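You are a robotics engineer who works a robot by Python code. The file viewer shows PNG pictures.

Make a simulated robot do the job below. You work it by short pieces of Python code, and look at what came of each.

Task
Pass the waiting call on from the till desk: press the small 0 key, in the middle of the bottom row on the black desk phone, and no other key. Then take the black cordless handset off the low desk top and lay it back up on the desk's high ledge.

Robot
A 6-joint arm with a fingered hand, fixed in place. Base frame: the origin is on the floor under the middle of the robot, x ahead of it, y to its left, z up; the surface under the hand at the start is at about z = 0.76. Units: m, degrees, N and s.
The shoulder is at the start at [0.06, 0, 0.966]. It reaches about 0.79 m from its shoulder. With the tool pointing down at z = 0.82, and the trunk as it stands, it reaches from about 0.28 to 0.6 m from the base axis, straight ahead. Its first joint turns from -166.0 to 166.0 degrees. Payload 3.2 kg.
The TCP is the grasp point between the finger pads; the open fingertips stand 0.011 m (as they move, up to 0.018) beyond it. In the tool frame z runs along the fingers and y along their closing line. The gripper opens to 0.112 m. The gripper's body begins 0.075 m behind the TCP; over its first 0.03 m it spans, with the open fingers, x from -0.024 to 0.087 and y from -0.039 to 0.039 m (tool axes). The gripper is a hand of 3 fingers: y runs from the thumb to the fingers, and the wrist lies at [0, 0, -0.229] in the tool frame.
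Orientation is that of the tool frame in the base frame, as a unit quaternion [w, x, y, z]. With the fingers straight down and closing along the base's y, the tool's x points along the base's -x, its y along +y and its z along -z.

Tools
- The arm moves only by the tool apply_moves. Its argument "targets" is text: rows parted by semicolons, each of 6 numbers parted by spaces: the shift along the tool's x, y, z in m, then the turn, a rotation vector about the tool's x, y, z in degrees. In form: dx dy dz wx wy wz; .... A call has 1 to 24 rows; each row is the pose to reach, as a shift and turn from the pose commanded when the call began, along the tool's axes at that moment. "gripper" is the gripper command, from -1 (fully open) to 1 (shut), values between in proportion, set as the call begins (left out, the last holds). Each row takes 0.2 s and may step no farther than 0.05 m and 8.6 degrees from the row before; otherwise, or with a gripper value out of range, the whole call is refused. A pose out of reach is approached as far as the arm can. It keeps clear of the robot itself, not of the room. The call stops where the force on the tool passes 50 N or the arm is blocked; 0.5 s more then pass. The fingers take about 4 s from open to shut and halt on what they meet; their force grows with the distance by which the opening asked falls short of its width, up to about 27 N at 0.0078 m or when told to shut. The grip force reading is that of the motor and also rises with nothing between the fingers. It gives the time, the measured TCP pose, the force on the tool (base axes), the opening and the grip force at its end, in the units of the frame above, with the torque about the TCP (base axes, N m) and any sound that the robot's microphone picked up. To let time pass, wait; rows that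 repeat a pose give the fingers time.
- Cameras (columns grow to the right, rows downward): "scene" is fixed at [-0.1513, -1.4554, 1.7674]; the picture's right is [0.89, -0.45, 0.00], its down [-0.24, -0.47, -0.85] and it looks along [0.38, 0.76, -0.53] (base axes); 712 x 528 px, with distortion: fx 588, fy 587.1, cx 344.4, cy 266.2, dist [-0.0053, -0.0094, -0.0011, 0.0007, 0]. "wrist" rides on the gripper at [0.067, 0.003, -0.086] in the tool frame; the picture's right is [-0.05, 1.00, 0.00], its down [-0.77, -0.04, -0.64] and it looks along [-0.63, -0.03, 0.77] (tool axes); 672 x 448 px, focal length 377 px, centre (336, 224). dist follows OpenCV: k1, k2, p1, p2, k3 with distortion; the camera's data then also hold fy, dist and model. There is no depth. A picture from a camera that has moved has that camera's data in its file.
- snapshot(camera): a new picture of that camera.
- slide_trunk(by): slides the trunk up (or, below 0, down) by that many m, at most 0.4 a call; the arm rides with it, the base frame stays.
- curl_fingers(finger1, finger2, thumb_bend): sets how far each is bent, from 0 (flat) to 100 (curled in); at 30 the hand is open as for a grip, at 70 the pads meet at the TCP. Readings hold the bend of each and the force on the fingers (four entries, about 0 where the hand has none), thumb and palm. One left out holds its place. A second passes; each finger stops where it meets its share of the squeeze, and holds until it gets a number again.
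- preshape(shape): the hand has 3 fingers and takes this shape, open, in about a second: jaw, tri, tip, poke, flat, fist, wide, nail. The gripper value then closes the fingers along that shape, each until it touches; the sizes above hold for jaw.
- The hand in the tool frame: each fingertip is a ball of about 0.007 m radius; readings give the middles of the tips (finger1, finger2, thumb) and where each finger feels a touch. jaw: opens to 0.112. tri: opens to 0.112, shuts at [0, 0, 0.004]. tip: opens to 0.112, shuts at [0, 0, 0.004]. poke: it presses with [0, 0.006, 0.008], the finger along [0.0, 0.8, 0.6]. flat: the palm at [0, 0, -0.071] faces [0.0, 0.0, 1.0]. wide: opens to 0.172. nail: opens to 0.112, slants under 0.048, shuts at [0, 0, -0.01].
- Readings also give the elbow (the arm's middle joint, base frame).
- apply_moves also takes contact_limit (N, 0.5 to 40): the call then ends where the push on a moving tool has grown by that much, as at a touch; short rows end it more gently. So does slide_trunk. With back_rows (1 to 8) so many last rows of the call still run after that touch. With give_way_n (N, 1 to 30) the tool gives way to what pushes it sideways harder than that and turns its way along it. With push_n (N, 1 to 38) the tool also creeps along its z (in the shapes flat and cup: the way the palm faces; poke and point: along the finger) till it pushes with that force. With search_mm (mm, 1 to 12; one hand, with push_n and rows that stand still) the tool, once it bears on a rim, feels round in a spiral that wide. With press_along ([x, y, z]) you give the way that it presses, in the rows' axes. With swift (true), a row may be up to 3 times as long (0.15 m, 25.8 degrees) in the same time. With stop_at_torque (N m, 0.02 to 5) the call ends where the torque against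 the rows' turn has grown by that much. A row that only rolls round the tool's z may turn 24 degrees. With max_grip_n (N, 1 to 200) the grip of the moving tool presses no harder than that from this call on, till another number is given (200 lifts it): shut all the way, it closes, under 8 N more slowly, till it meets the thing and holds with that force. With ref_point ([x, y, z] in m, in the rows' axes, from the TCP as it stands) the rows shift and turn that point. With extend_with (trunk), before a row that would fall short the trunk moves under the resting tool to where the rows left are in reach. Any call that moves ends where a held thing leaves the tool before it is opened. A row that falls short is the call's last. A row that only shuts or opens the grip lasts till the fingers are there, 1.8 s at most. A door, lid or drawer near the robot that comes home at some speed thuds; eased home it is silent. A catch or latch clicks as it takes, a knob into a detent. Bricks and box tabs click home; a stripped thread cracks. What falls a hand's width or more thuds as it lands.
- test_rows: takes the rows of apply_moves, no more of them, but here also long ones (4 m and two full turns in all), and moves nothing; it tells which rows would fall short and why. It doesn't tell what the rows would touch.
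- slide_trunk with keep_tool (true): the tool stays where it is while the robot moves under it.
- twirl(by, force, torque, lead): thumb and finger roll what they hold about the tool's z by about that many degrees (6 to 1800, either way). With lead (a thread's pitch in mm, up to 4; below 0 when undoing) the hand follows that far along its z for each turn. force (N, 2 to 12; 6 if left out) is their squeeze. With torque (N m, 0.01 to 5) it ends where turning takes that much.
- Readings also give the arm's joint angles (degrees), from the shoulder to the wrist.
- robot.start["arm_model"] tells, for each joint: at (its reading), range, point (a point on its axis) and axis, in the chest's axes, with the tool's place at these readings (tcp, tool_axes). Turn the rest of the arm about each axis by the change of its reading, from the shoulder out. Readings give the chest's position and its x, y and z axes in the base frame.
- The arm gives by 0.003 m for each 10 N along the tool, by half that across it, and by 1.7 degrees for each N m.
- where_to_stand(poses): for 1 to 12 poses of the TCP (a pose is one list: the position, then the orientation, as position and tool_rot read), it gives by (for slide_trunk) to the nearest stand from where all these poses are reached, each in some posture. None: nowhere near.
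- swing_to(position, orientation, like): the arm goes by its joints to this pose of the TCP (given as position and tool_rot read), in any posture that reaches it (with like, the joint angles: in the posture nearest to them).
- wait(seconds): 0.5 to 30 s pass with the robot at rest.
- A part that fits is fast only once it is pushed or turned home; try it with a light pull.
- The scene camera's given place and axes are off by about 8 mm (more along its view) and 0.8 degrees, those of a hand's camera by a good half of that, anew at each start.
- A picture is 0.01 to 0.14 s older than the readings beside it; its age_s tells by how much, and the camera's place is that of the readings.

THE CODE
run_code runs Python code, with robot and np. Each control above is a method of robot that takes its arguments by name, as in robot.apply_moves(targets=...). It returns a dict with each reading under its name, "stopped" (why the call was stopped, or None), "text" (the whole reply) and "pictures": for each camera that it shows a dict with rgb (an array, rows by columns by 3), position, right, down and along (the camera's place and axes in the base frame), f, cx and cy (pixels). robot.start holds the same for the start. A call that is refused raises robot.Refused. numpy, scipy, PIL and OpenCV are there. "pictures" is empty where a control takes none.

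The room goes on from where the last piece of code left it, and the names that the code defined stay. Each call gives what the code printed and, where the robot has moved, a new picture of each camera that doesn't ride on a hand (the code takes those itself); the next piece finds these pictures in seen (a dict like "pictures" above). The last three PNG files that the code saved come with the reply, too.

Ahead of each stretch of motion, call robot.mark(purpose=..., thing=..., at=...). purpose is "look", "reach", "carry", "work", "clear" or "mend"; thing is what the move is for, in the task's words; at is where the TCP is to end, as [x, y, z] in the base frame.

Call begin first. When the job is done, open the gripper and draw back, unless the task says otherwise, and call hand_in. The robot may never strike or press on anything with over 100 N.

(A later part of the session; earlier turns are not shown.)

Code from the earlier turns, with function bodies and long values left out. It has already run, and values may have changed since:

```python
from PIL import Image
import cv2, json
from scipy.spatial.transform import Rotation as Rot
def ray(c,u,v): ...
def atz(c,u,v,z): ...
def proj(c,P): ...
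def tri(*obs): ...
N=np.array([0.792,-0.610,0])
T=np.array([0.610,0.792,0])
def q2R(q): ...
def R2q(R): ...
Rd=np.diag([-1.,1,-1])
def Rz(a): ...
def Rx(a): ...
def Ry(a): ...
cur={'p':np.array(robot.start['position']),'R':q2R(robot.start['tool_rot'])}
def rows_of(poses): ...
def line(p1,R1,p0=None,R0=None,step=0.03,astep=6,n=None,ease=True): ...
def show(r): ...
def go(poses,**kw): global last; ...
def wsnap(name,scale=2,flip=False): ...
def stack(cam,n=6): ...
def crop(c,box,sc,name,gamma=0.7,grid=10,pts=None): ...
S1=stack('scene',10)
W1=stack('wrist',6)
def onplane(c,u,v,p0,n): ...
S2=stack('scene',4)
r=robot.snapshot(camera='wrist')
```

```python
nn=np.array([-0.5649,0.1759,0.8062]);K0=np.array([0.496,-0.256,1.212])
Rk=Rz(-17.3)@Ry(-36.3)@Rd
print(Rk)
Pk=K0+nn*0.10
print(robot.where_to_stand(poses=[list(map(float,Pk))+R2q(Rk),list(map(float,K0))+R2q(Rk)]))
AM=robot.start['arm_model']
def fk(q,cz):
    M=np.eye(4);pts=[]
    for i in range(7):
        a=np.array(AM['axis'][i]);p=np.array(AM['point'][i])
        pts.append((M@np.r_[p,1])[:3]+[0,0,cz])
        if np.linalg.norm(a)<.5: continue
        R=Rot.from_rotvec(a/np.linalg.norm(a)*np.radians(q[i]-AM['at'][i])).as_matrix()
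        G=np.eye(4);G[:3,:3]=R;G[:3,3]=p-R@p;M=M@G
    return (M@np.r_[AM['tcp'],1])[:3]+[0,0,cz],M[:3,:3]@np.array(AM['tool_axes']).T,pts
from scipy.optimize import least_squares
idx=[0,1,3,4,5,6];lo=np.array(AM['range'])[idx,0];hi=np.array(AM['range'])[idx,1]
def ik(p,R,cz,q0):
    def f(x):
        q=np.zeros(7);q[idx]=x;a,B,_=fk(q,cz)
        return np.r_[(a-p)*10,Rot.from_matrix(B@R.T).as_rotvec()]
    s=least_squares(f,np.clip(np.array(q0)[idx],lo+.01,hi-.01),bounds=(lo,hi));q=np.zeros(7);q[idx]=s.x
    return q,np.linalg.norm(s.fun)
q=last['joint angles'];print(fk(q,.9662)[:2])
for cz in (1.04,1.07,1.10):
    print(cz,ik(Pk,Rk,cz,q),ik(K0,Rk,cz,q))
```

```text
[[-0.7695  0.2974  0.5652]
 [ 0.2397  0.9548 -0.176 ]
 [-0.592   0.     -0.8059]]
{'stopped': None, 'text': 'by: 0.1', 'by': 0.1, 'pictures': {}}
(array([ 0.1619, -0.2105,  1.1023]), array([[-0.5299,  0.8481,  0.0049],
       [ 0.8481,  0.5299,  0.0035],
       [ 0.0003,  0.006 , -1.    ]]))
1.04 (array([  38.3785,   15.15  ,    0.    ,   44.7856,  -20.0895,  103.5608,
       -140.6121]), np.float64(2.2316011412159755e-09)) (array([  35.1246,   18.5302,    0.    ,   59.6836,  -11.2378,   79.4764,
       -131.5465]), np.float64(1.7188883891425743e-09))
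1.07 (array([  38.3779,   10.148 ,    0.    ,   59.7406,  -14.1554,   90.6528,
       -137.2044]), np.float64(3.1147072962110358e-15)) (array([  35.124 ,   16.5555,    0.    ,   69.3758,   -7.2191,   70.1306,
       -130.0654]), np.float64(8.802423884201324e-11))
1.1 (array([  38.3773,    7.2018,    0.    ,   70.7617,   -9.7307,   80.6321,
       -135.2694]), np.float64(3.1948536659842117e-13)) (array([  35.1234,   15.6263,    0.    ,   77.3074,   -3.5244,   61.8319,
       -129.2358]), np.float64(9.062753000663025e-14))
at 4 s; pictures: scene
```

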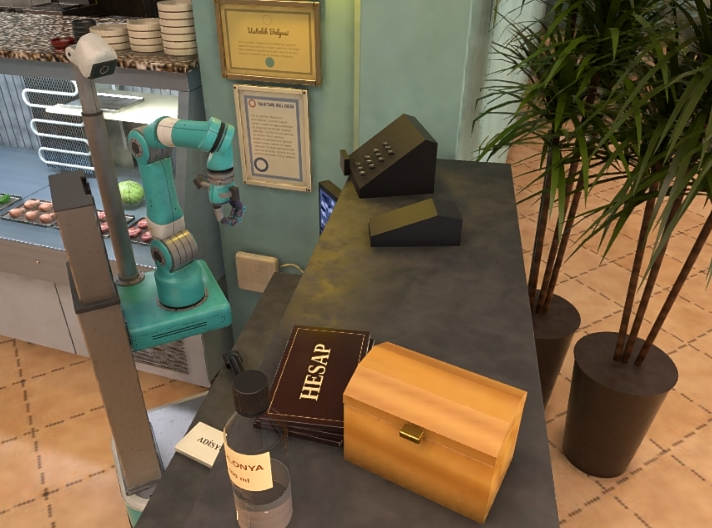

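```python
r=robot.slide_trunk(by=0.13);last=r;print(r['text'])
cur['p']=cur['p']+[0,0,0.13]
W3=wsnap('w3');W3=stack('wrist',4)
```

```text
clock: 6.2
position: [0.162, -0.2089, 1.2305]
tool_rot: [0.001, 0.483, 0.875, 0.002]
ft_force: [0.3, 0.2, 0.4]
moment: [-0.01, 0.0, 0.02]
width: 0.0003
grip_force: 0.0
shape: poke
bend: [80.0, 80.0, 34.0]
finger forces: [0.0, 0.1, 0.1, 0.0, 0.0, 0.0]
fingertips: [[0.0109, 0.0106, -0.0281], [-0.01, 0.0109, -0.0278], [-0.0006, 0.0002, 0.0034]]
joint angles: [64.3, -10.6, 0.0, 93.2, -41.0, 120.5, -137.6]
elbow: [0.0537, 0.0175, 1.3974]
trunk travel left (down, up): [-0.579, 0.011]
chest position: [0.0007, 0.0001, 1.0962]
chest axes: [[1.0, 0.0, 0.0], [0.0, 1.0, -0.0001], [0.0, 0.0001, 1.0]]
at 6 s; pictures: scene, w3.png
```

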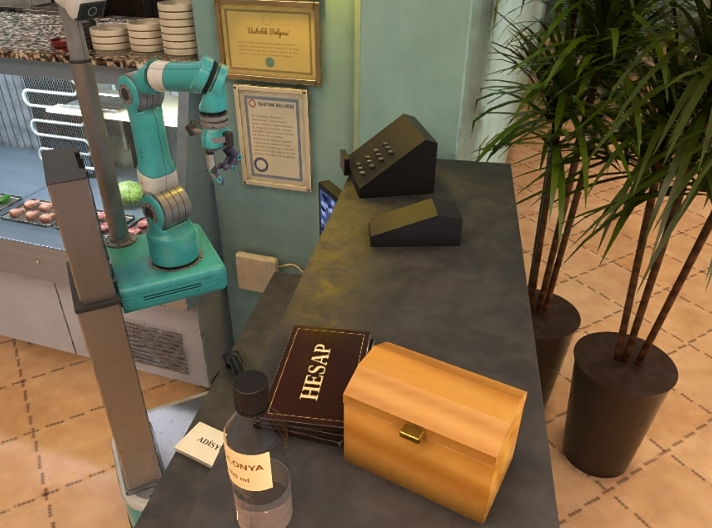

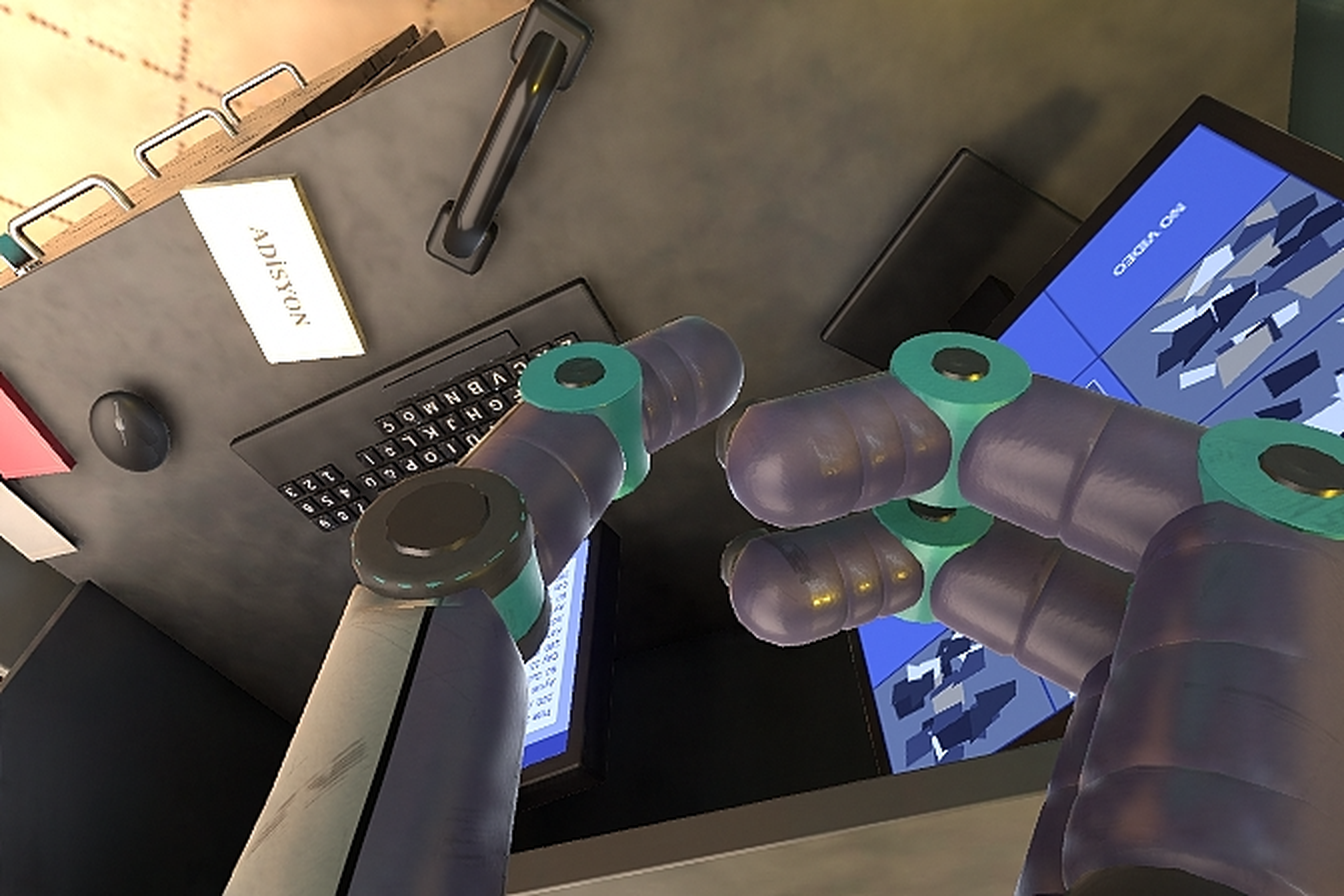

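```python
p,d1=ray(S1,345,184);_,d2=ray(S1,310,257);npl=np.cross(d1,d2);npl/=np.linalg.norm(npl)
for u,v in [(510,891),(780,839),(1045,789)]:
    X=onplane(W3,u/2-.25,v/2-.25,p,npl);print(X,X@N,X@T)
# cross-check on the pad corners
for a,b,c in [((400,845),(212,251),(295,177)),((350,897),(72,268),(181,189))]:
    print(tri((S1,a[0]/2-.25,a[1]/2-.25),(W1,b[0]/2-.25,b[1]/2-.25),(W3,c[0]/2-.25,c[1]/2-.25)),tri((W1,b[0]/2-.25,b[1]/2-.25),(W3,c[0]/2-.25,c[1]/2-.25)))
```

```text
[ 0.2504 -0.5216  1.1773] 0.5164874679129564 -0.2603900261478305
[ 0.3306 -0.4175  1.1761] 0.5165512764580672 -0.12897096926535173
[ 0.3966 -0.3322  1.1754] 0.5167425965761303 -0.021122119776763607
(array([-0.0159, -0.4597,  0.7597]), [0.0023, 0.002, 0.0022]) (array([-0.0217, -0.4749,  0.7359]), [0.0006, 0.0006])
(array([-0.0864, -0.5106,  0.7616]), [0.0004, 0.0008, 0.0009]) (array([-0.09  , -0.517 ,  0.7529]), [0.0003, 0.0003])
at 6 s; pictures: none, as the robot has not moved
```

```python
K0=np.array([0.491,-0.264,1.2156]);Pk=K0+nn*0.09
path=line(Pk,Rk,step=0.028,astep=5.5)
t=robot.test_rows(targets=rows_of(path));print(len(path),t['text'])
if 'every row is in reach' in t['text']:
    robot.mark(purpose='reach',thing='0 key on the black desk phone',at=[float(x) for x in Pk])
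    r=go(path)
    W4=wsnap('w4');W4=stack('wrist',6);S4=stack('scene',6)
```

```text
11 every row is in reach
fingertips at the last pose, as now bent (base frame): [[0.421, -0.231, 1.307], [0.437, -0.236, 1.319], [0.444, -0.249, 1.287]]
clock: 8.8
position: [0.4428, -0.2467, 1.2893]
tool_rot: [0.307, 0.142, 0.94, -0.046]
ft_force: [0.3, 0.5, -0.1]
moment: [0.01, 0.02, -0.01]
width: 0.0003
grip_force: 0.1
shape: poke
bend: [81.0, 80.0, 34.0]
finger forces: [0.1, 0.0, 0.0, 0.0, 0.0, 0.0]
fingertips: [[0.011, 0.0087, -0.028], [-0.01, 0.0109, -0.0278], [-0.0006, 0.0002, 0.0034]]
joint angles: [39.3, 9.0, 0.0, 68.0, -9.8, 82.2, -136.8]
elbow: [0.1219, -0.05, 1.3823]
joints allow a turn about the tool's z of: [310.0, -30.0]
trunk travel left (down, up): [-0.579, 0.011]
chest position: [0.0008, 0.0, 1.0962]
chest axes: [[1.0, 0.0, -0.0001], [0.0, 1.0, 0.0], [0.0001, 0.0, 1.0]]
at 9 s; pictures: scene, w4.png
```

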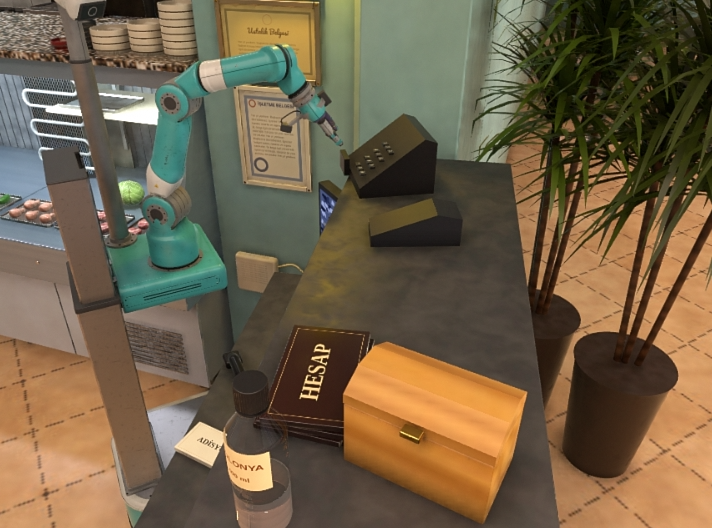

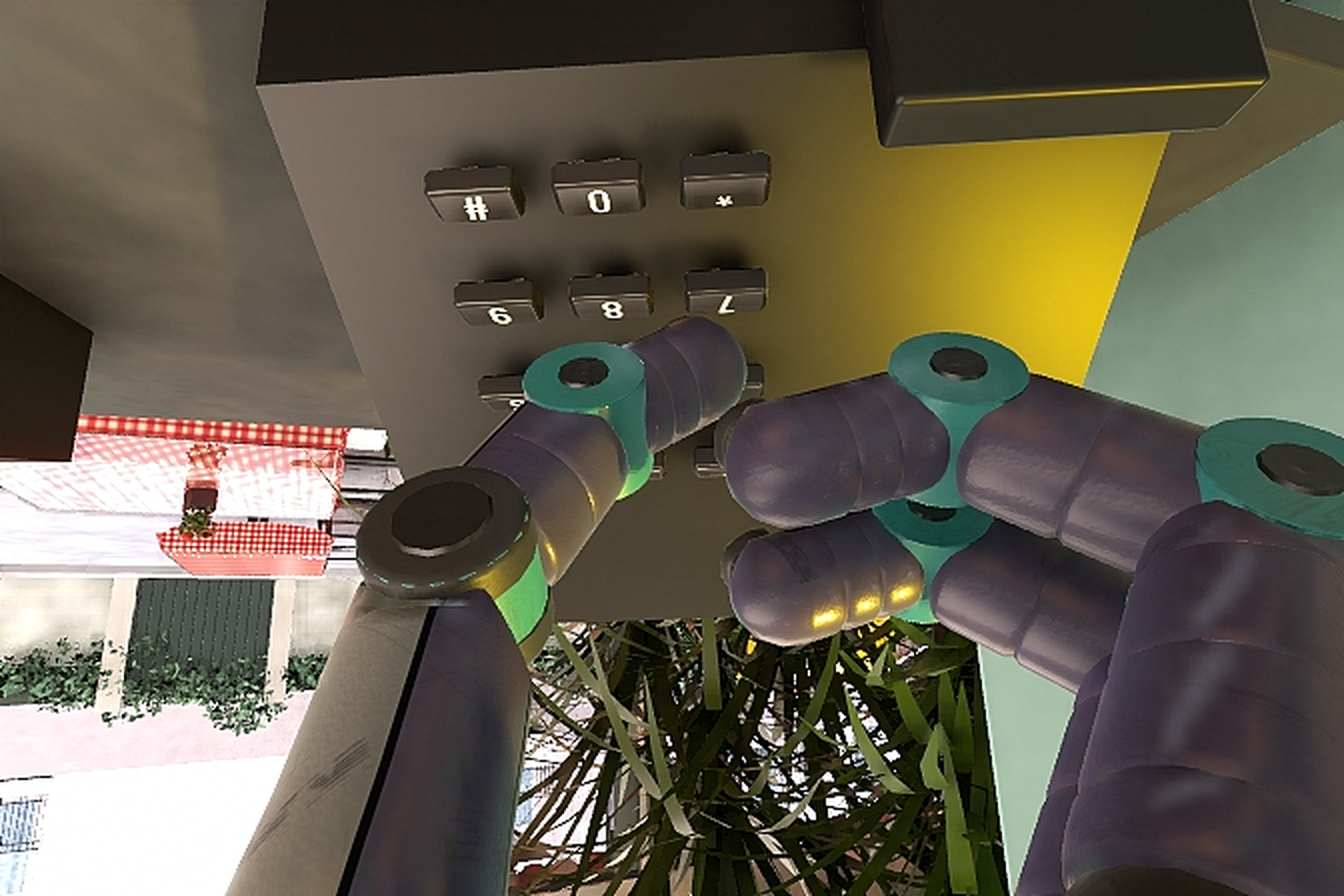

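```python
r4=last
def tips(r): return [np.array(r['position'])+q2R(r['tool_rot'])@np.array(t) for t in r['fingertips']]
print([proj(W4,t) for t in tips(r4)],[proj(S4,t) for t in tips(r4)])
crop(W4,(200,60,440,270),5,'k',gamma=.9,pts=[proj(W4,t) for t in tips(r4)])
crop(S4,(310,110,400,190),12,'ks',pts=[proj(S4,t) for t in tips(r4)])
for nme,s,w in [('0',(359.6,167),(299.3,100.6)),('#',(362,171.6),(238,104.3)),('8',(368.5,159.9),(305.6,154.6)),('9',(371,164.5),(250,157.5)),('corner',(359.2,188.7),(128.3,42.5))]:
    print(nme,tri((S1,*s),(W4,*w)))
```

```text
[array([385.2265, 249.5019]), array([390.9018, 310.2249]), array([344.3577, 206.0723])] [array([327.3743, 131.8277]), array([334.315 , 126.1091]), array([339.6139, 139.8885])]
0 (array([ 0.4831, -0.2788,  1.2222]), [0.0004, 0.0004])
# (array([ 0.4751, -0.3062,  1.2222]), [0.0002, 0.0002])
8 (array([ 0.5039, -0.285 ,  1.2389]), [0.0003, 0.0003])
9 (array([ 0.4959, -0.3122,  1.2387]), [0.0, 0.0])
corner (array([ 0.4473, -0.3447,  1.1989]), [0.0004, 0.0004])
at 9 s; pictures: k.png, ks.png
```

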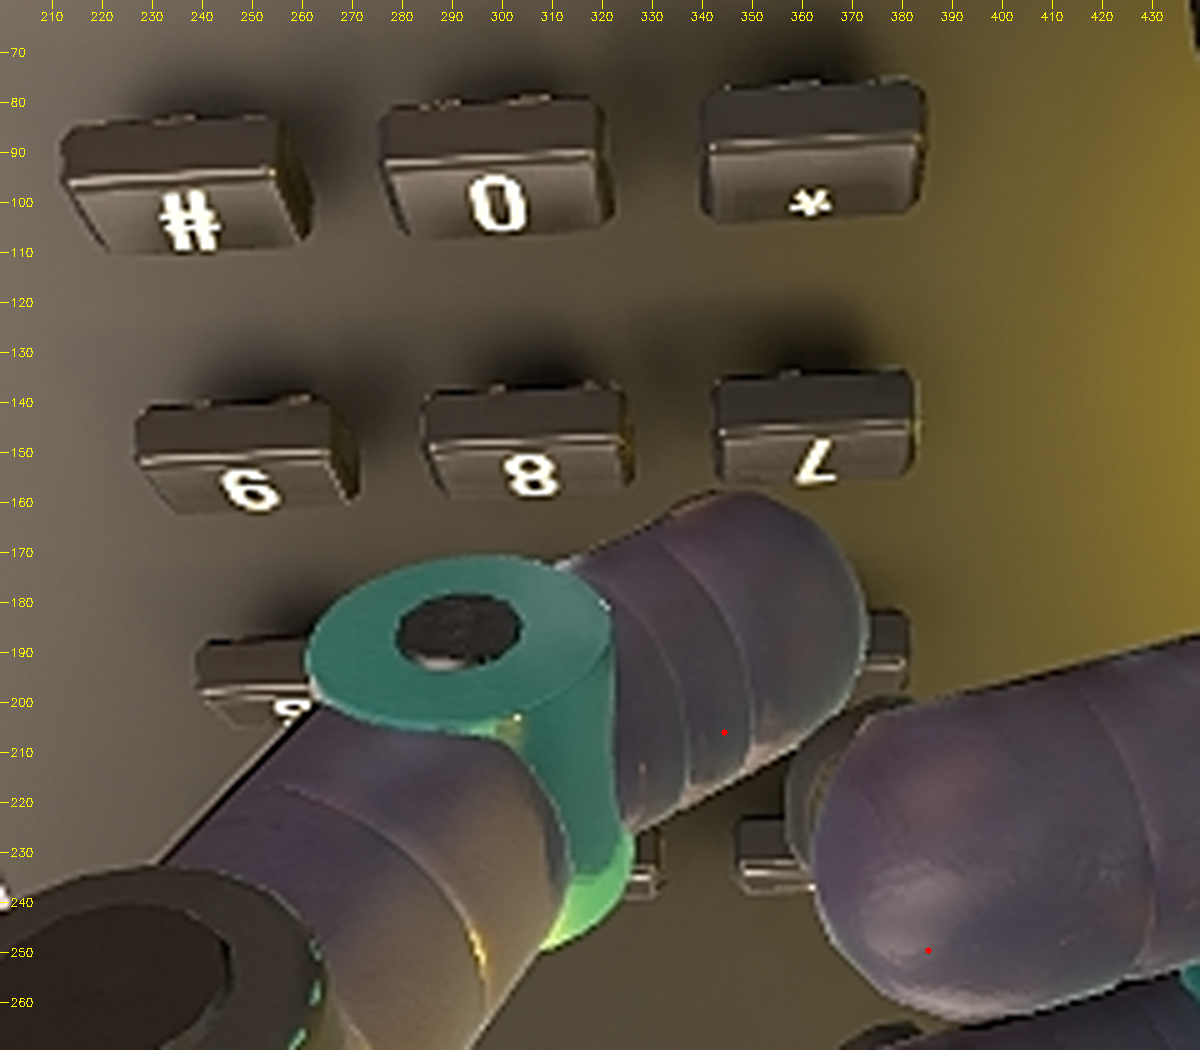

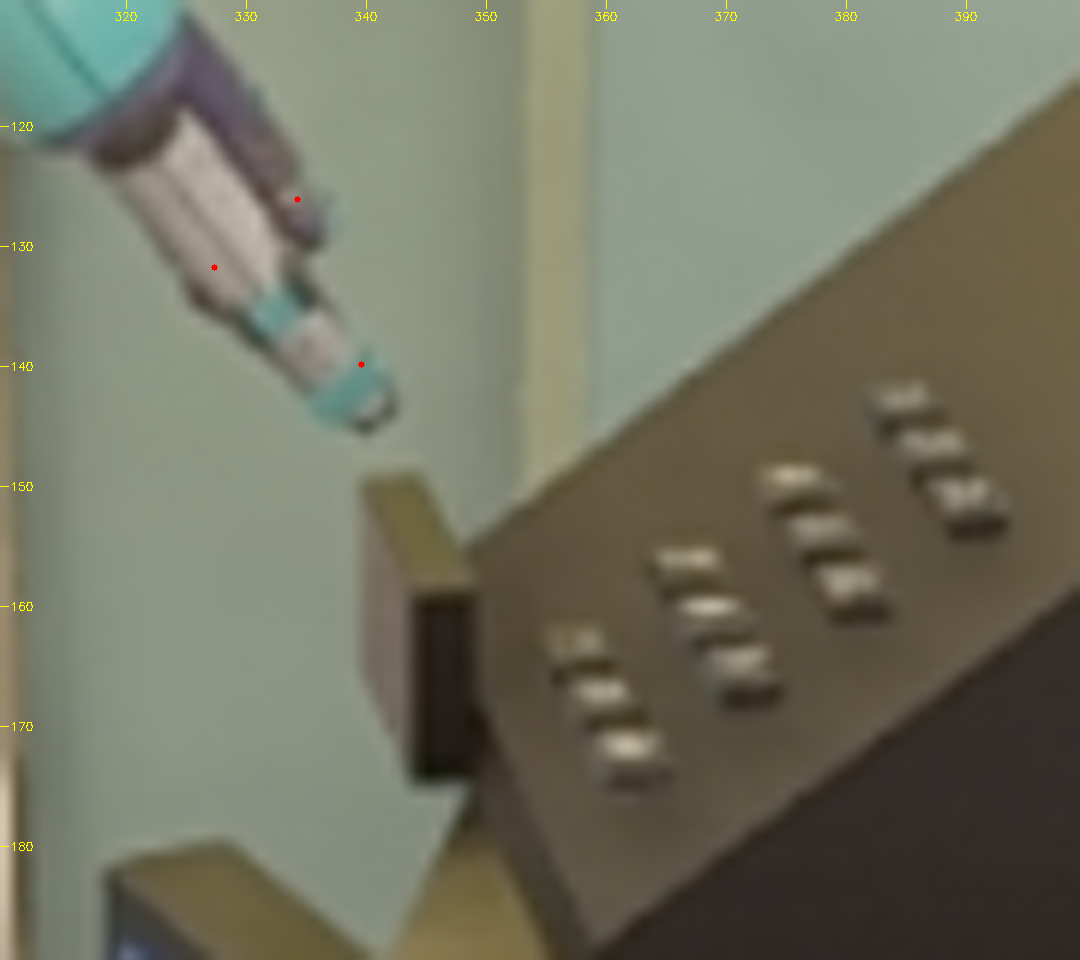

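```python
crop(W4,(320,145,440,335),6,'c1',gamma=.7)
crop(W1,(80,160,170,230),10,'c2',gamma=.7)
crop(W1,(520,105,630,230),8,'c3',gamma=.7)
```

```text
at 9 s; pictures: c1.png, c2.png, c3.png
```

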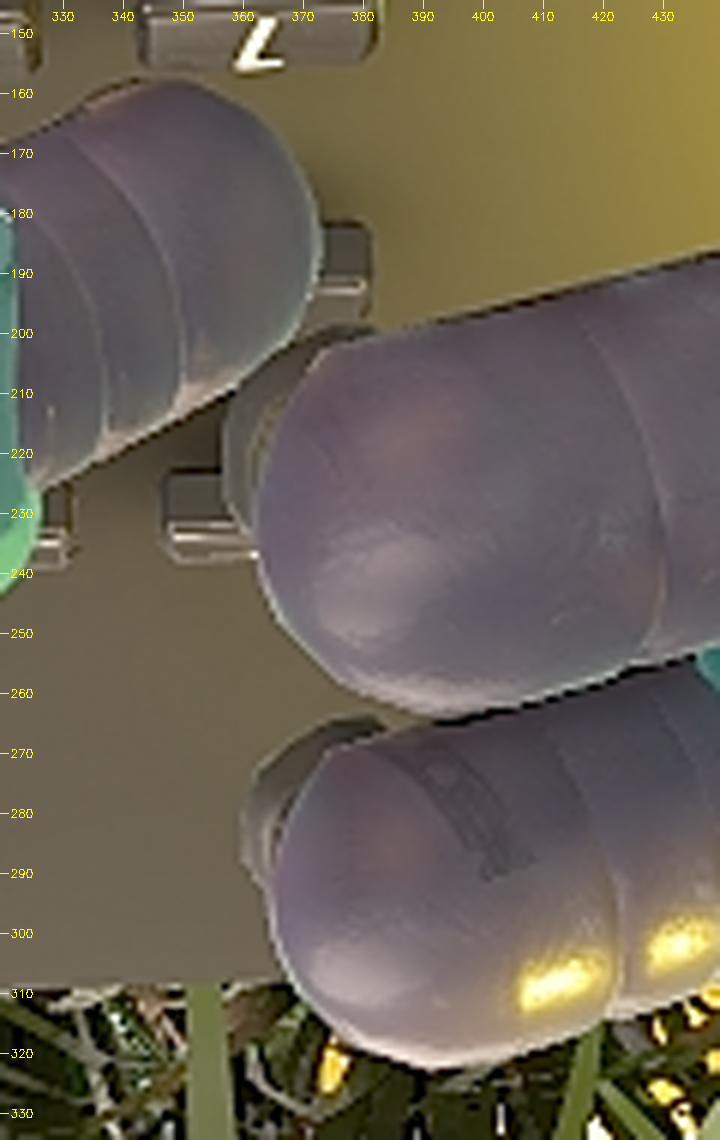

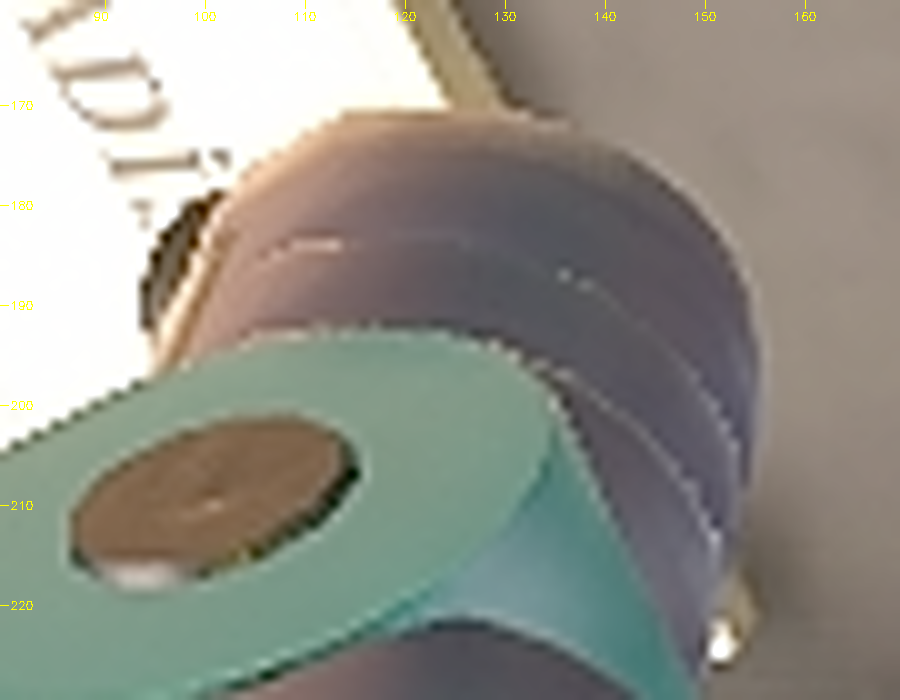

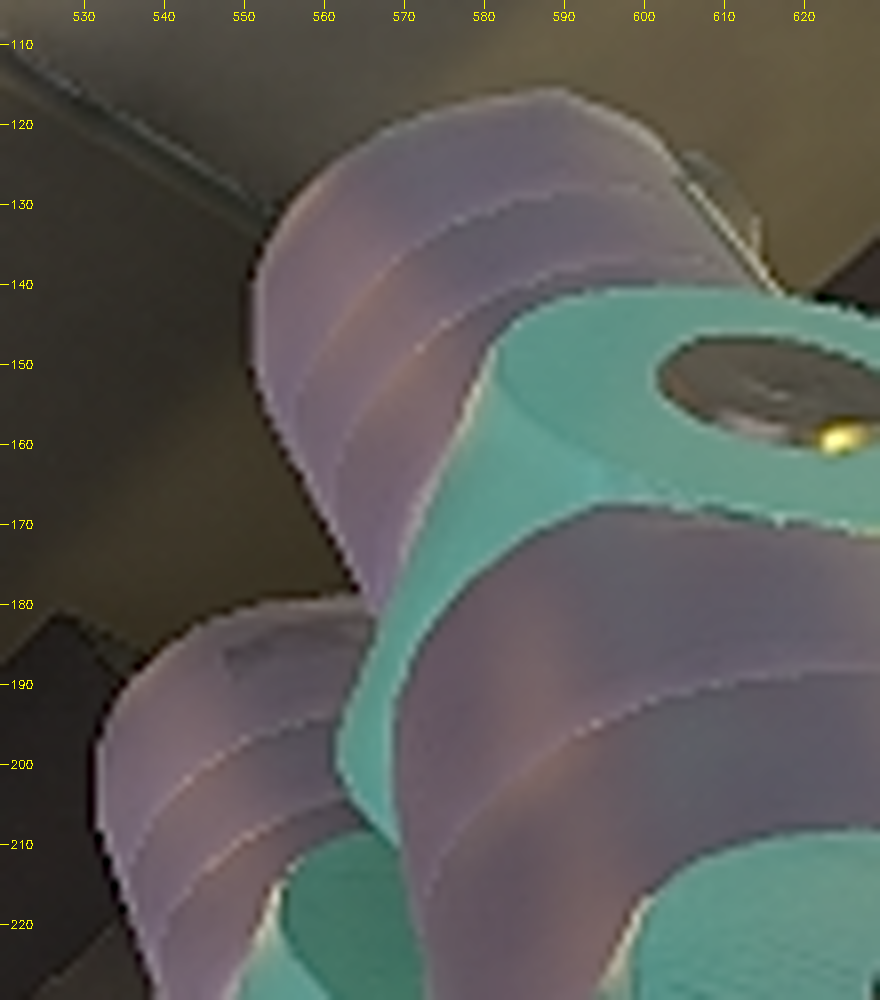

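```python
def px(pts,x0,y0,sc): return [(x0+x/sc-.5,y0+y/sc-.5) for x,y in pts]
sil=[([-0.0006,0.0002,0.0034],px([(170,79),(230,98),(280,145),(312,200),(321,250),(305,315),(270,357),(240,381)],320,145,6)),
([0.011,0.0087,-0.028],px([(290,410),(262,480),(257,540),(280,615),(340,680),(410,710),(470,712),(400,334)],320,145,6)),
([-0.01,0.0109,-0.0278],px([(290,830),(270,900),(285,980),(330,1035),(390,1064),(450,1069)],320,145,6)),
([-0.0002,-0.0634,0.0043],px([(400,108),(500,112),(600,138),(690,195),(745,280),(761,370)],80,160,10)),
([0.0102,0.0624,0.005],px([(252,340),(258,260),(310,190),(390,128),(470,100),(540,89)],520,105,8)),
([-0.0099,0.0619,0.0056],px([(96,800),(102,725),(150,660),(220,615),(300,598)],520,105,8))]
R4=q2R(r4['tool_rot']);Cn=R4.T@(W4['position']-np.array(r4['position']));Rn=R4.T@np.c_[W4['right'],W4['down'],W4['along']]
print(Cn,Rn)
def silres(x):
    C=Cn+x[:3];R=Rot.from_rotvec(x[3:6]).as_matrix()@Rn;o=[]
    for c,pts in sil:
        for u,v in pts:
            d=R@np.array([(u-336)/377,(v-224)/377,1]);d/=np.linalg.norm(d)
            o.append((np.linalg.norm(np.cross(np.array(c)-C,d))-x[6])/0.0005)
    return np.r_[o,x[:3]/0.004,x[3:6]/np.radians(.45),(x[6]-.007)/.0005]
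s=least_squares(silres,np.r_[np.zeros(6),.007],x_scale=.001);xc=s.x
print(xc[:3],np.degrees(xc[3:6]),xc[6],np.std(s.fun))
def fix(c,x=None):
    x=xc if x is None else x
    Rc=np.c_[c['right'],c['down'],c['along']];Rt=Rc@Rn.T
    c2=dict(c);c2['position']=c['position']+Rt@x[:3]
    M=Rt@Rot.from_rotvec(x[3:6]).as_matrix()@Rn
    c2['right'],c2['down'],c2['along']=M.T;return c2
for nme,s_,w in [('0',(359.6,167),(299.3,100.2)),('#',(362,171.6),(237.6,103.5)),('8',(368.5,159.9),(305.6,154.3)),('corner',(359.2,188.7),(128.3,42.5))]:
    print(nme,tri((S1,*s_),(fix(W4),*w)),tri((S1,s_[0],s_[1]-1),(fix(W4),*w)))
for a,b,c in [((400,845),(212,251),(295,177)),((350,897),(72,268),(181,189))]:
    print(tri((S1,a[0]/2-.25,a[1]/2-.25),(fix(W1),b[0]/2-.25,b[1]/2-.25),(fix(W3),c[0]/2-.25,c[1]/2-.25)))
print('box',tri((S1,344,158.8),(fix(W4),449,49)),tri((S1,339.7,149.5),(fix(W4),634,40)))
```

```text
[ 0.0666  0.0008 -0.0863] [[-0.046  -0.7705 -0.6358]
 [ 0.999  -0.0358 -0.0288]
 [-0.0006 -0.6364  0.7714]]
[-0.0062 -0.0015  0.0015] [ 0.0444 -0.5684 -0.1939] 0.0069010421613202285 1.0859946816816695
0 (array([ 0.4838, -0.2808,  1.2258]), [0.0028, 0.0028]) (array([ 0.4835, -0.2803,  1.2273]), [0.0018, 0.0018])
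# (array([ 0.4762, -0.3077,  1.2255]), [0.003, 0.003]) (array([ 0.4759, -0.3071,  1.227 ]), [0.002, 0.002])
8 (array([ 0.5042, -0.2867,  1.2425]), [0.0027, 0.0027]) (array([ 0.504 , -0.2863,  1.2438]), [0.0016, 0.0016])
corner (array([ 0.4494, -0.3461,  1.2022]), [0.0035, 0.0035]) (array([ 0.4492, -0.3452,  1.2037]), [0.0026, 0.0026])
(array([-0.0117, -0.467 ,  0.765 ]), [0.0075, 0.0041, 0.005])
(array([-0.0817, -0.518 ,  0.7666]), [0.0058, 0.0029, 0.0037])
box (array([ 0.4742, -0.2159,  1.2255]), [0.0025, 0.0025]) (array([ 0.4934, -0.1525,  1.2255]), [0.0026, 0.0026])
at 9 s; pictures: none, as the robot has not moved
```

```python
K0=np.array([0.4837,-0.2805,1.2285]);tipT=np.array([-0.0006,0.0002,0.0034])
cur['p']=np.array(last['position'])
Pp=K0+nn*(0.007+0.018)-Rk@tipT
robot.mark(purpose='reach',thing='0 key on the black desk phone',at=[float(x) for x in Pp])
r5=go(line(Pp,Rk,n=4))
W5=stack('wrist',6);S5=stack('scene',6)
print(Pp,proj(fix(W5),K0))
crop(W5,(170,40,520,300),4,'k',gamma=.9,pts=[proj(fix(W5),K0),proj(fix(W5),tips(r5)[2])])
crop(S5,(310,110,400,190),12,'ks',pts=[proj(S5,t) for t in tips(r5)])
```

```text
clock: 10.0
position: [0.465, -0.2759, 1.2529]
tool_rot: [0.308, 0.142, 0.939, -0.047]
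ft_force: [0.2, 0.2, 0.1]
moment: [0.03, 0.0, -0.01]
width: 0.0003
grip_force: 0.1
shape: poke
bend: [81.0, 80.0, 34.0]
finger forces: [0.0, 0.0, 0.0, 0.0, 0.1, 0.0]
fingertips: [[0.011, 0.0087, -0.028], [-0.01, 0.0109, -0.0278], [-0.0006, 0.0002, 0.0034]]
joint angles: [40.6, 14.8, 0.0, 68.7, -5.6, 74.7, -137.2]
elbow: [0.1401, -0.0706, 1.3729]
joints allow a turn about the tool's z of: [310.0, -30.0]
trunk travel left (down, up): [-0.579, 0.011]
chest position: [0.0005, 0.0, 1.0962]
chest axes: [[1.0, 0.0, 0.0002], [0.0, 1.0, -0.0001], [-0.0002, 0.0001, 1.0]]
[ 0.4671 -0.2756  1.251 ] [346.7344 143.8332]
at 10 s; pictures: scene, k.png, ks.png
```

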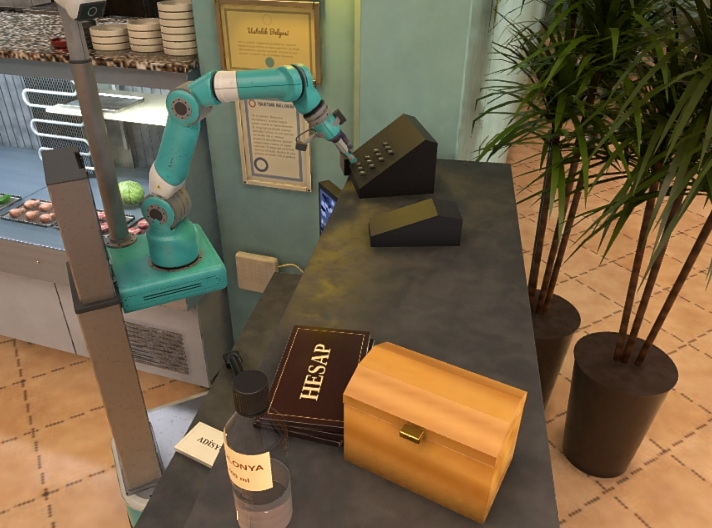

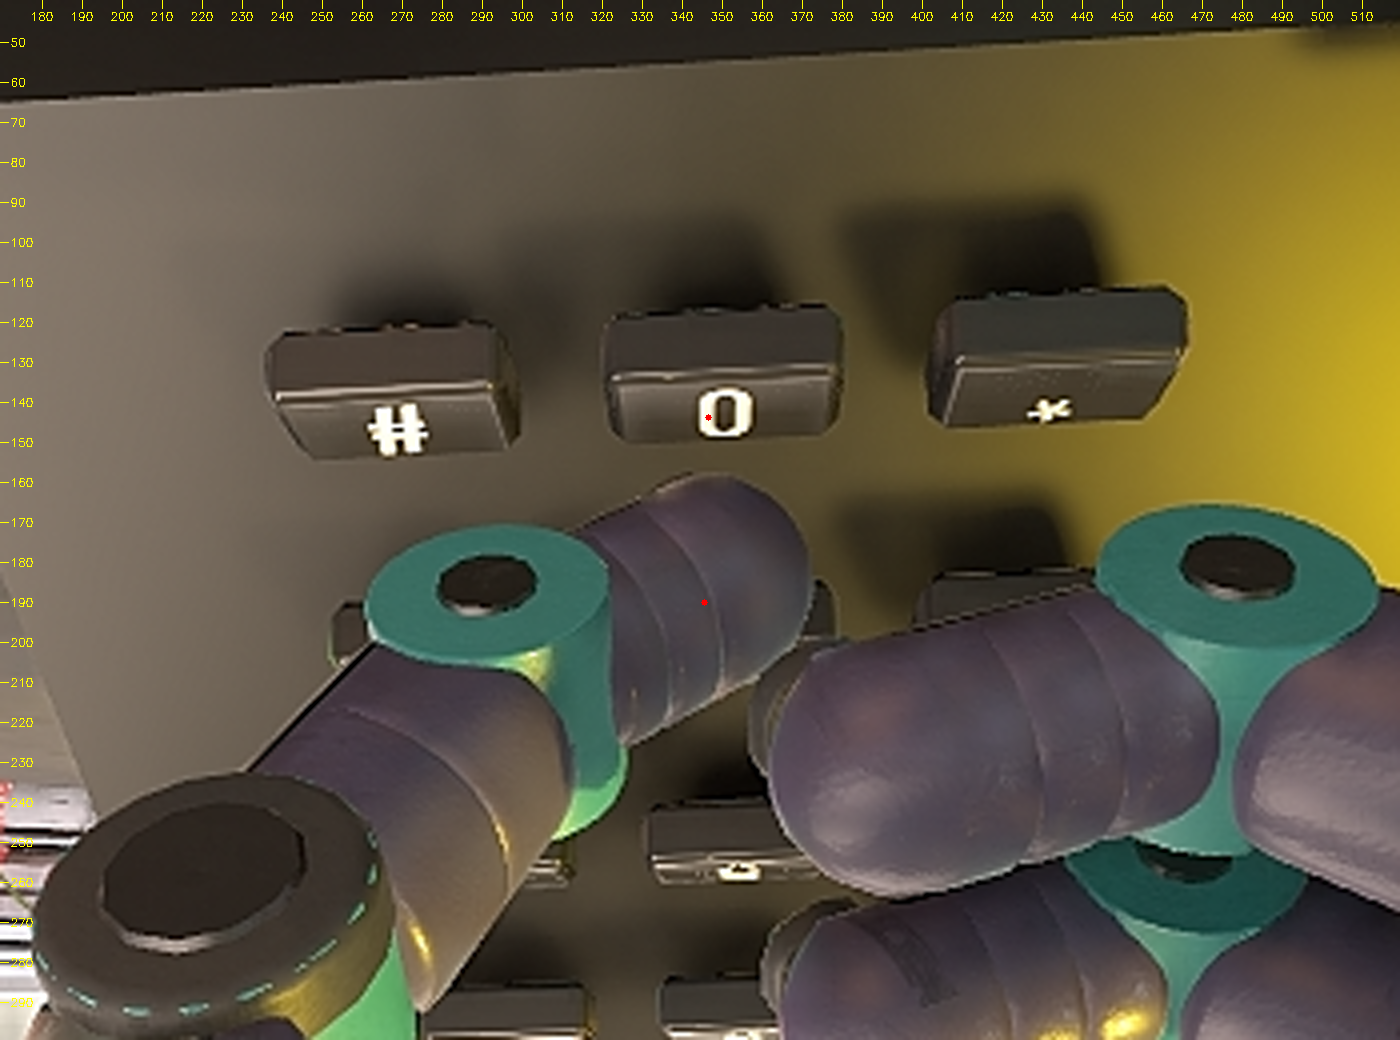

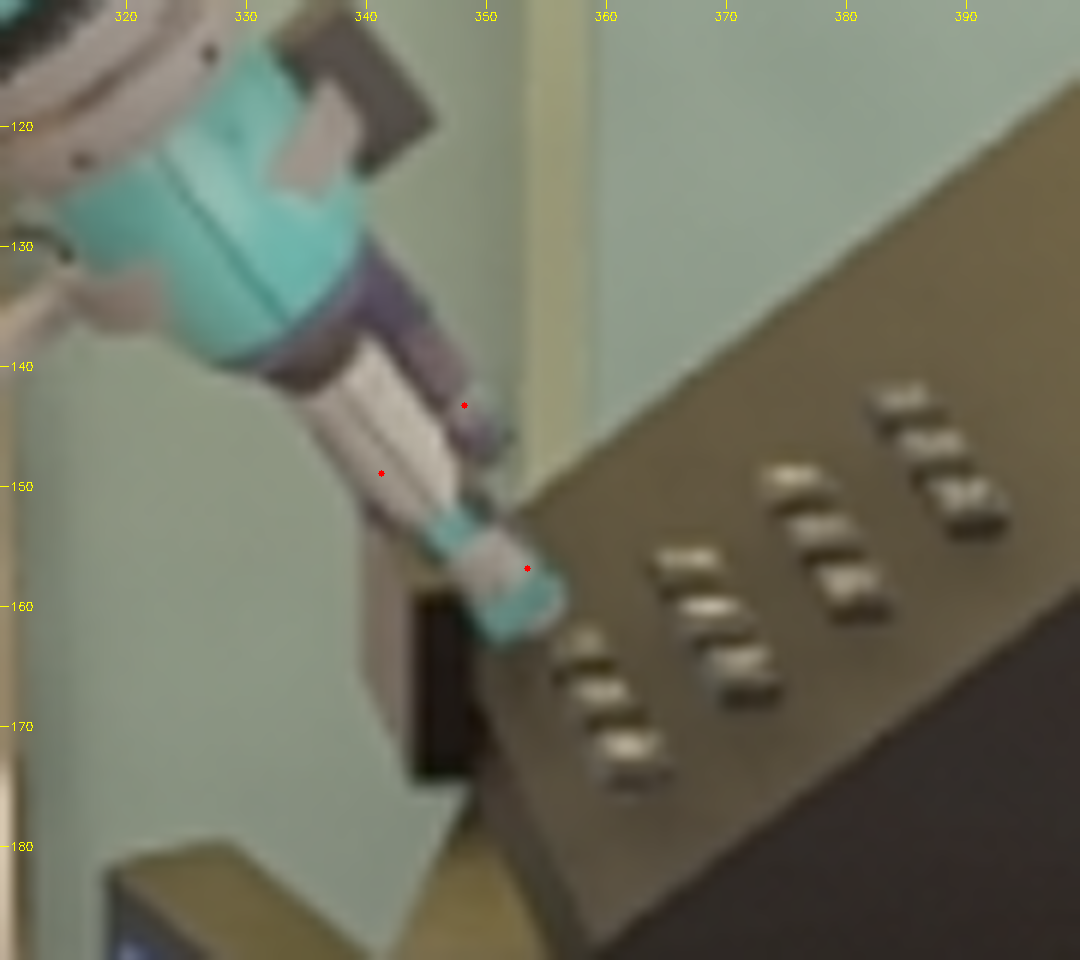

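```python
F4,F5=fix(W4),fix(W5);R5=q2R(r5['tool_rot']);p5=np.array(r5['position'])
tl=lambda X:R5.T@(X-p5)
for nme,a,b in [('0',(299.3,100.2),(351,142.7)),('#',(237.6,103.5),(269.2,146.8)),('*',(361.7,100),(431.8,141.8))]:
    X,e=tri((F4,*a),(F5,*b));print(nme,X,e,tl(X))
X0=tri((F4,299.3,100.2),(F5,351,142.7))[0]
for u,v in [(322.5,134),(377,131.3),(376,147.7),(326,150),(292.5,135.7),(296.5,152)]: print('corner',tl(onplane(F5,u,v,X0,nn)))
for nme,u,v,x in [('thumb DIP',291,186,.009),('thumb PIP',221,256,.012),('f1 DIP',479,181,.019),('f1 PIP',650,235,.021)]:
    print(nme,tl(onplane(F5,u,v,p5+R5[:,0]*x,R5[:,0])))
print('DIP rim',tl(onplane(F5,296,170.5,p5+R5[:,0]*.008,R5[:,0])),tl(onplane(F5,286,205,p5+R5[:,0]*.008,R5[:,0])))
xk=tl(onplane(F5,350,132.6,X0,nn))[0]
print('key side bottom',tl(onplane(F5,350,116.3,p5+R5[:,0]*(xk+.0005),R5[:,0])))
print('box',tl(np.array([0.4742,-0.2159,1.228])))
```

```text
0 [ 0.484  -0.2795  1.2287] [0.0006, 0.0006] [-0.0011  0.0022  0.0309]
# [ 0.4786 -0.3075  1.2273] [0.0005, 0.0005] [-0.0028 -0.0261  0.0339]
* [ 0.4939 -0.2538  1.2286] [0.0006, 0.0006] [-0.0026  0.0297  0.032 ]
corner [ 0.003  -0.0067  0.0309]
corner [0.0032 0.0112 0.0309]
corner [-0.0028  0.011   0.0309]
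corner [-0.003  -0.0059  0.0309]
corner [ 0.0028 -0.0167  0.0309]
corner [-0.0033 -0.016   0.0309]
thumb DIP [ 0.009  -0.013  -0.0078]
thumb PIP [ 0.012  -0.0232 -0.0342]
f1 DIP [ 0.019   0.0256 -0.0233]
f1 PIP [ 0.021   0.0448 -0.0419]
DIP rim [ 0.008  -0.0126  0.0008] [ 0.008  -0.0137 -0.014 ]
key side bottom [0.0036 0.0027 0.0423]
box [0.0219 0.0601 0.0147]
at 10 s; pictures: none, as the robot has not moved
```

```python
cur['p']=p5.copy()
zs=[.005,.010,.014,.017]+list(np.arange(.0185,.0305,.0015))
poses=[(p5+Rk@np.array([-0.001*min(1,z/.014),0.003*min(1,z/.014),z]),Rk) for z in zs]
robot.mark(purpose='work',thing='0 key on the black desk phone',at=[float(x) for x in p5+Rk@np.array([-.001,.003,.025])])
r6=go(poses,contact_limit=4.0)
print('moved',tl(np.array(r6['position'])),'force along normal',np.array(r6['ft_force'])@nn)
W6=robot.snapshot(camera='wrist')['pictures']['wrist']
crop(W6,(170,40,520,300),4,'k',gamma=.9,pts=[proj(fix(W6),X0)])
```

```text
clock: 12.2
position: [0.4788, -0.277, 1.2385]
tool_rot: [0.309, 0.142, 0.939, -0.047]
ft_force: [0.2, 0.0, 2.3]
moment: [0.04, 0.0, -0.03]
width: 0.0003
grip_force: 0.0
shape: poke
bend: [81.0, 80.0, 35.0]
finger forces: [0.0, 0.0, 0.0, 0.0, 2.2, 0.1]
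fingertips: [[0.011, 0.0087, -0.028], [-0.01, 0.0109, -0.0278], [0.0, 0.0006, 0.0021]]
touch: [-, -, [0.0046, 0.004, 0.0125]]
joint angles: [39.3, 16.5, 0.0, 69.4, -4.9, 71.3, -135.4]
elbow: [0.1487, -0.0757, 1.3684]
joints allow a turn about the tool's z of: [300.0, -30.0]
trunk travel left (down, up): [-0.579, 0.011]
chest position: [0.0006, 0.0001, 1.0961]
chest axes: [[1.0, 0.0001, 0.0001], [-0.0001, 1.0, -0.0001], [-0.0001, 0.0001, 1.0]]
heard: click
stopped in row 8: the force on the tool changed by as much as was asked; the commanded pose now lies on the row's line, as far along as the tool got
moved [-0.0024  0.003   0.0196] force along normal 1.74128
at 12 s; pictures: scene, k.png
```

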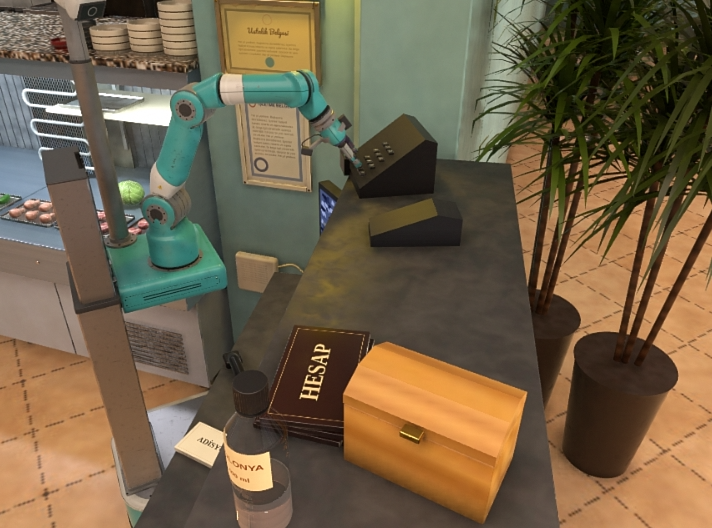

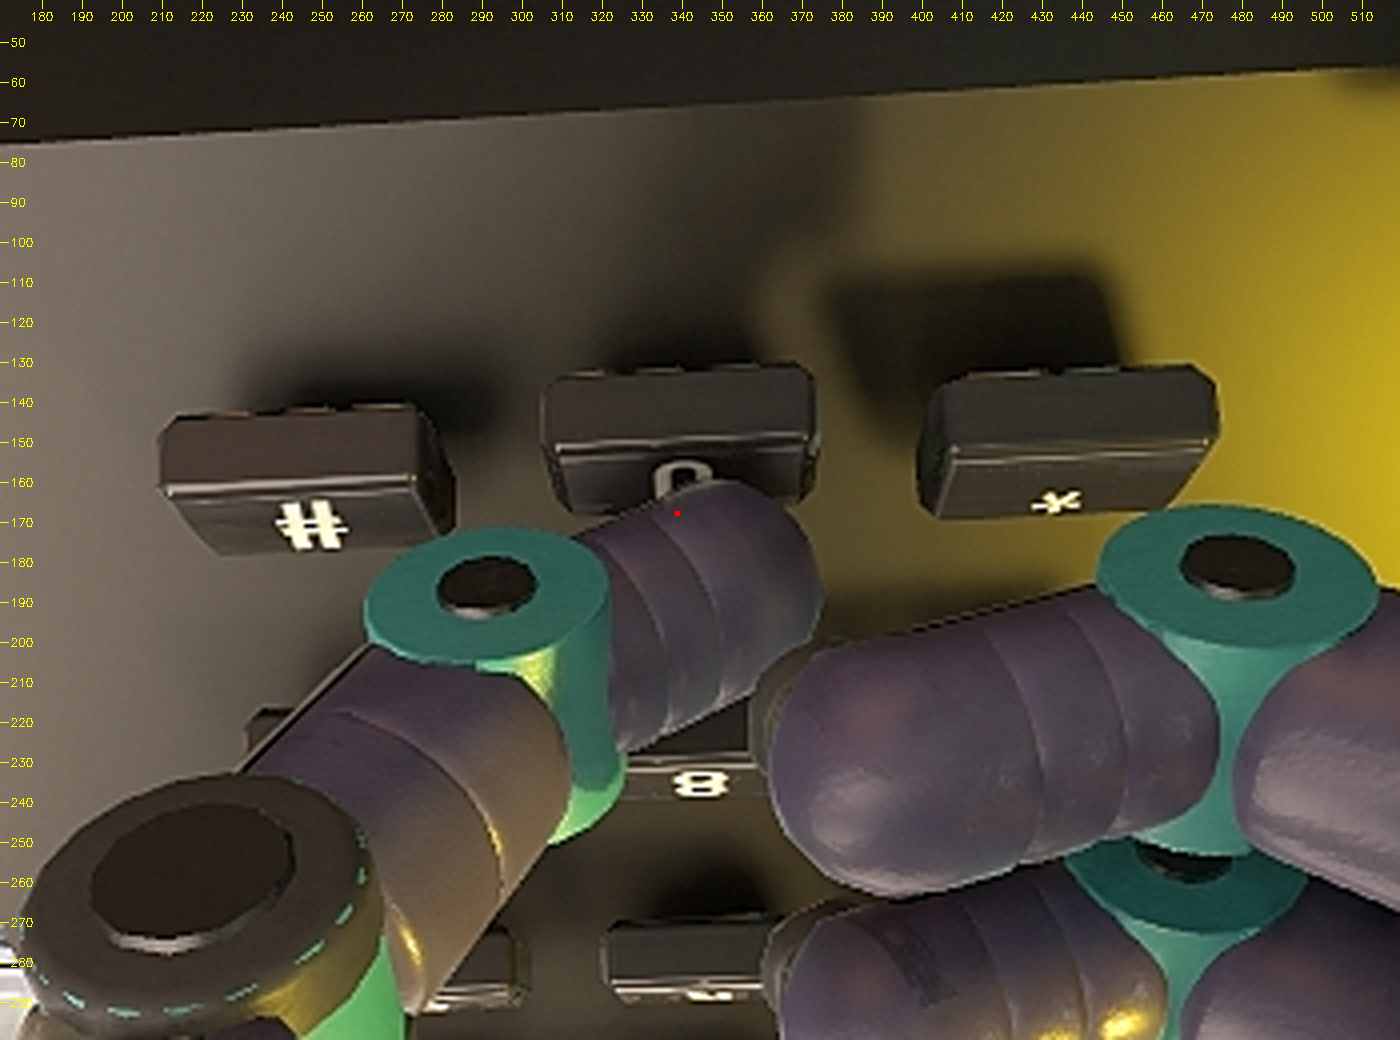

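```python
F1,F3=fix(W1),fix(W3)
known=[((359.6,167),X0+nn*.001),((362,171.6),np.array([0.4762,-0.3068,1.229])),((359.2,188.7),np.array([0.449,-0.344,1.2063])),
((199.8,422.3),atz(F1,105.8,125.3,.771)),((174.8,448.3),atz(F1,35.8,133.8,.771))]
def sfix(c,x):
    c2=dict(c);c2['position']=c['position']+x[:3];M=Rot.from_rotvec(x[3:]).as_matrix()
    for k in('right','down','along'):c2[k]=M@c[k]
    return c2
def f(x):
    c=sfix(S1,x);o=[]
    for uv,P in known:
        p,d=ray(c,*uv);o+=list(np.cross(P-p,d)/.002)
    return np.r_[o,x[:3]/.007,x[3:]/np.radians(.6)]
s=least_squares(f,np.zeros(6),x_scale=.001,diff_step=None);xs=s.x;print(xs[:3],np.degrees(xs[3:]),np.abs(s.fun).max())
SF=sfix(S1,xs)
nt=lambda P:np.round([P@N,P@T,P[2]],3)
p,d1=ray(SF,345,184);_,d2=ray(SF,310,257);npl=np.cross(d1,d2)
for u,v in [(510,891),(780,839),(1045,789)]: print('edge',nt(onplane(F3,u/2-.25,v/2-.25,p,npl)))
print('edge underside',nt(onplane(F3,390,398,N*.517,N)))
zl=1.18
for nme,pts,z in [('edge',[(345,184),(310,257),(260,362)],zl),('phone',[(359.3,198),(433.2,192.7)],zl),('pos',[(370.5,246),(459.5,245)],zl),('pos top',[(370.5,235.7),(368.5,218)],zl+.024),('book',[(294,325),(370,331),(258,417)],zl+.03)]:
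    print(nme,[(nt(atz(SF,u,v,z)),atz(SF,u,v,z)[:2]) for u,v in pts])
crop(W3,(200,0,310,150),8,'hs3');crop(S1,(212,340,256,384),20,'hss',grid=5,gamma=.55)
def ortho(c,z,xr,yr,res,name):
    ys=np.arange(yr[1],yr[0],-res);xs_=np.arange(xr[0],xr[1],res);X,Y=np.meshgrid(xs_,ys)
    D=np.stack([X,Y,np.full_like(X,z)],-1)-c['position']
    u=c['cx']+c['f']*(D@c['right'])/(D@c['along']);v=c['cy']+c.get('fy',c['f'])*(D@c['down'])/(D@c['along'])
    a=cv2.remap((np.clip(np.asarray(c['rgb'],float)/255,0,1)**.7*255).astype(np.uint8),u.astype(np.float32),v.astype(np.float32),cv2.INTER_CUBIC)
    for x in np.arange(np.ceil(xr[0]/.05)*.05,xr[1],.05):
        i=int((x-xr[0])/res);a[::4,i]=(255,255,0);cv2.putText(a,'%.2f'%x,(i+2,12),0,.4,(255,0,0),1)
    for y in np.arange(np.ceil(yr[0]/.05)*.05+.05,yr[1],.05):
        i=int((yr[1]-y)/res);a[i,::4]=(255,255,0);cv2.putText(a,'%.2f'%y,(2,i-2),0,.4,(255,0,0),1)
    if name: Image.fromarray(a).save(name+'.png')
    return a
_=ortho(SF,zl,(0,.8),(-1.0,-.1),.001,'ol')
```

```text
[ 0.0042  0.009  -0.005 ] [ 0.072  -0.5272  0.1007] 1.2856592586326336
edge [ 0.518 -0.26   1.182]
edge [ 0.518 -0.13   1.18 ]
edge [ 0.517 -0.025  1.179]
edge underside [ 0.517 -0.128  1.163]
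edge [(array([0.518, 0.081, 1.18 ]), array([ 0.4593, -0.2521])), (array([ 0.518, -0.28 ,  1.18 ]), array([ 0.2392, -0.5381])), (array([ 0.518, -0.596,  1.18 ]), array([ 0.0469, -0.7886]))]
phone [(array([0.566, 0.007, 1.18 ]), array([ 0.4529, -0.3395])), (array([0.734, 0.073, 1.18 ]), array([ 0.6261, -0.3897]))]
pos [(array([ 0.626, -0.213,  1.18 ]), array([ 0.3662, -0.5514])), (array([ 0.802, -0.173,  1.18 ]), array([ 0.5301, -0.6265]))]
pos top [(array([ 0.626, -0.214,  1.204]), array([ 0.3651, -0.5517])), (array([ 0.61 , -0.138,  1.204]), array([ 0.399 , -0.4815]))]
book [(array([ 0.556, -0.535,  1.21 ]), array([ 0.1135, -0.7635])), (array([ 0.673, -0.527,  1.21 ]), array([ 0.2117, -0.8284])), (array([ 0.561, -0.731,  1.21 ]), array([-0.0012, -0.9215]))]
at 12 s; pictures: hs3.png, hss.png, ol.png
```

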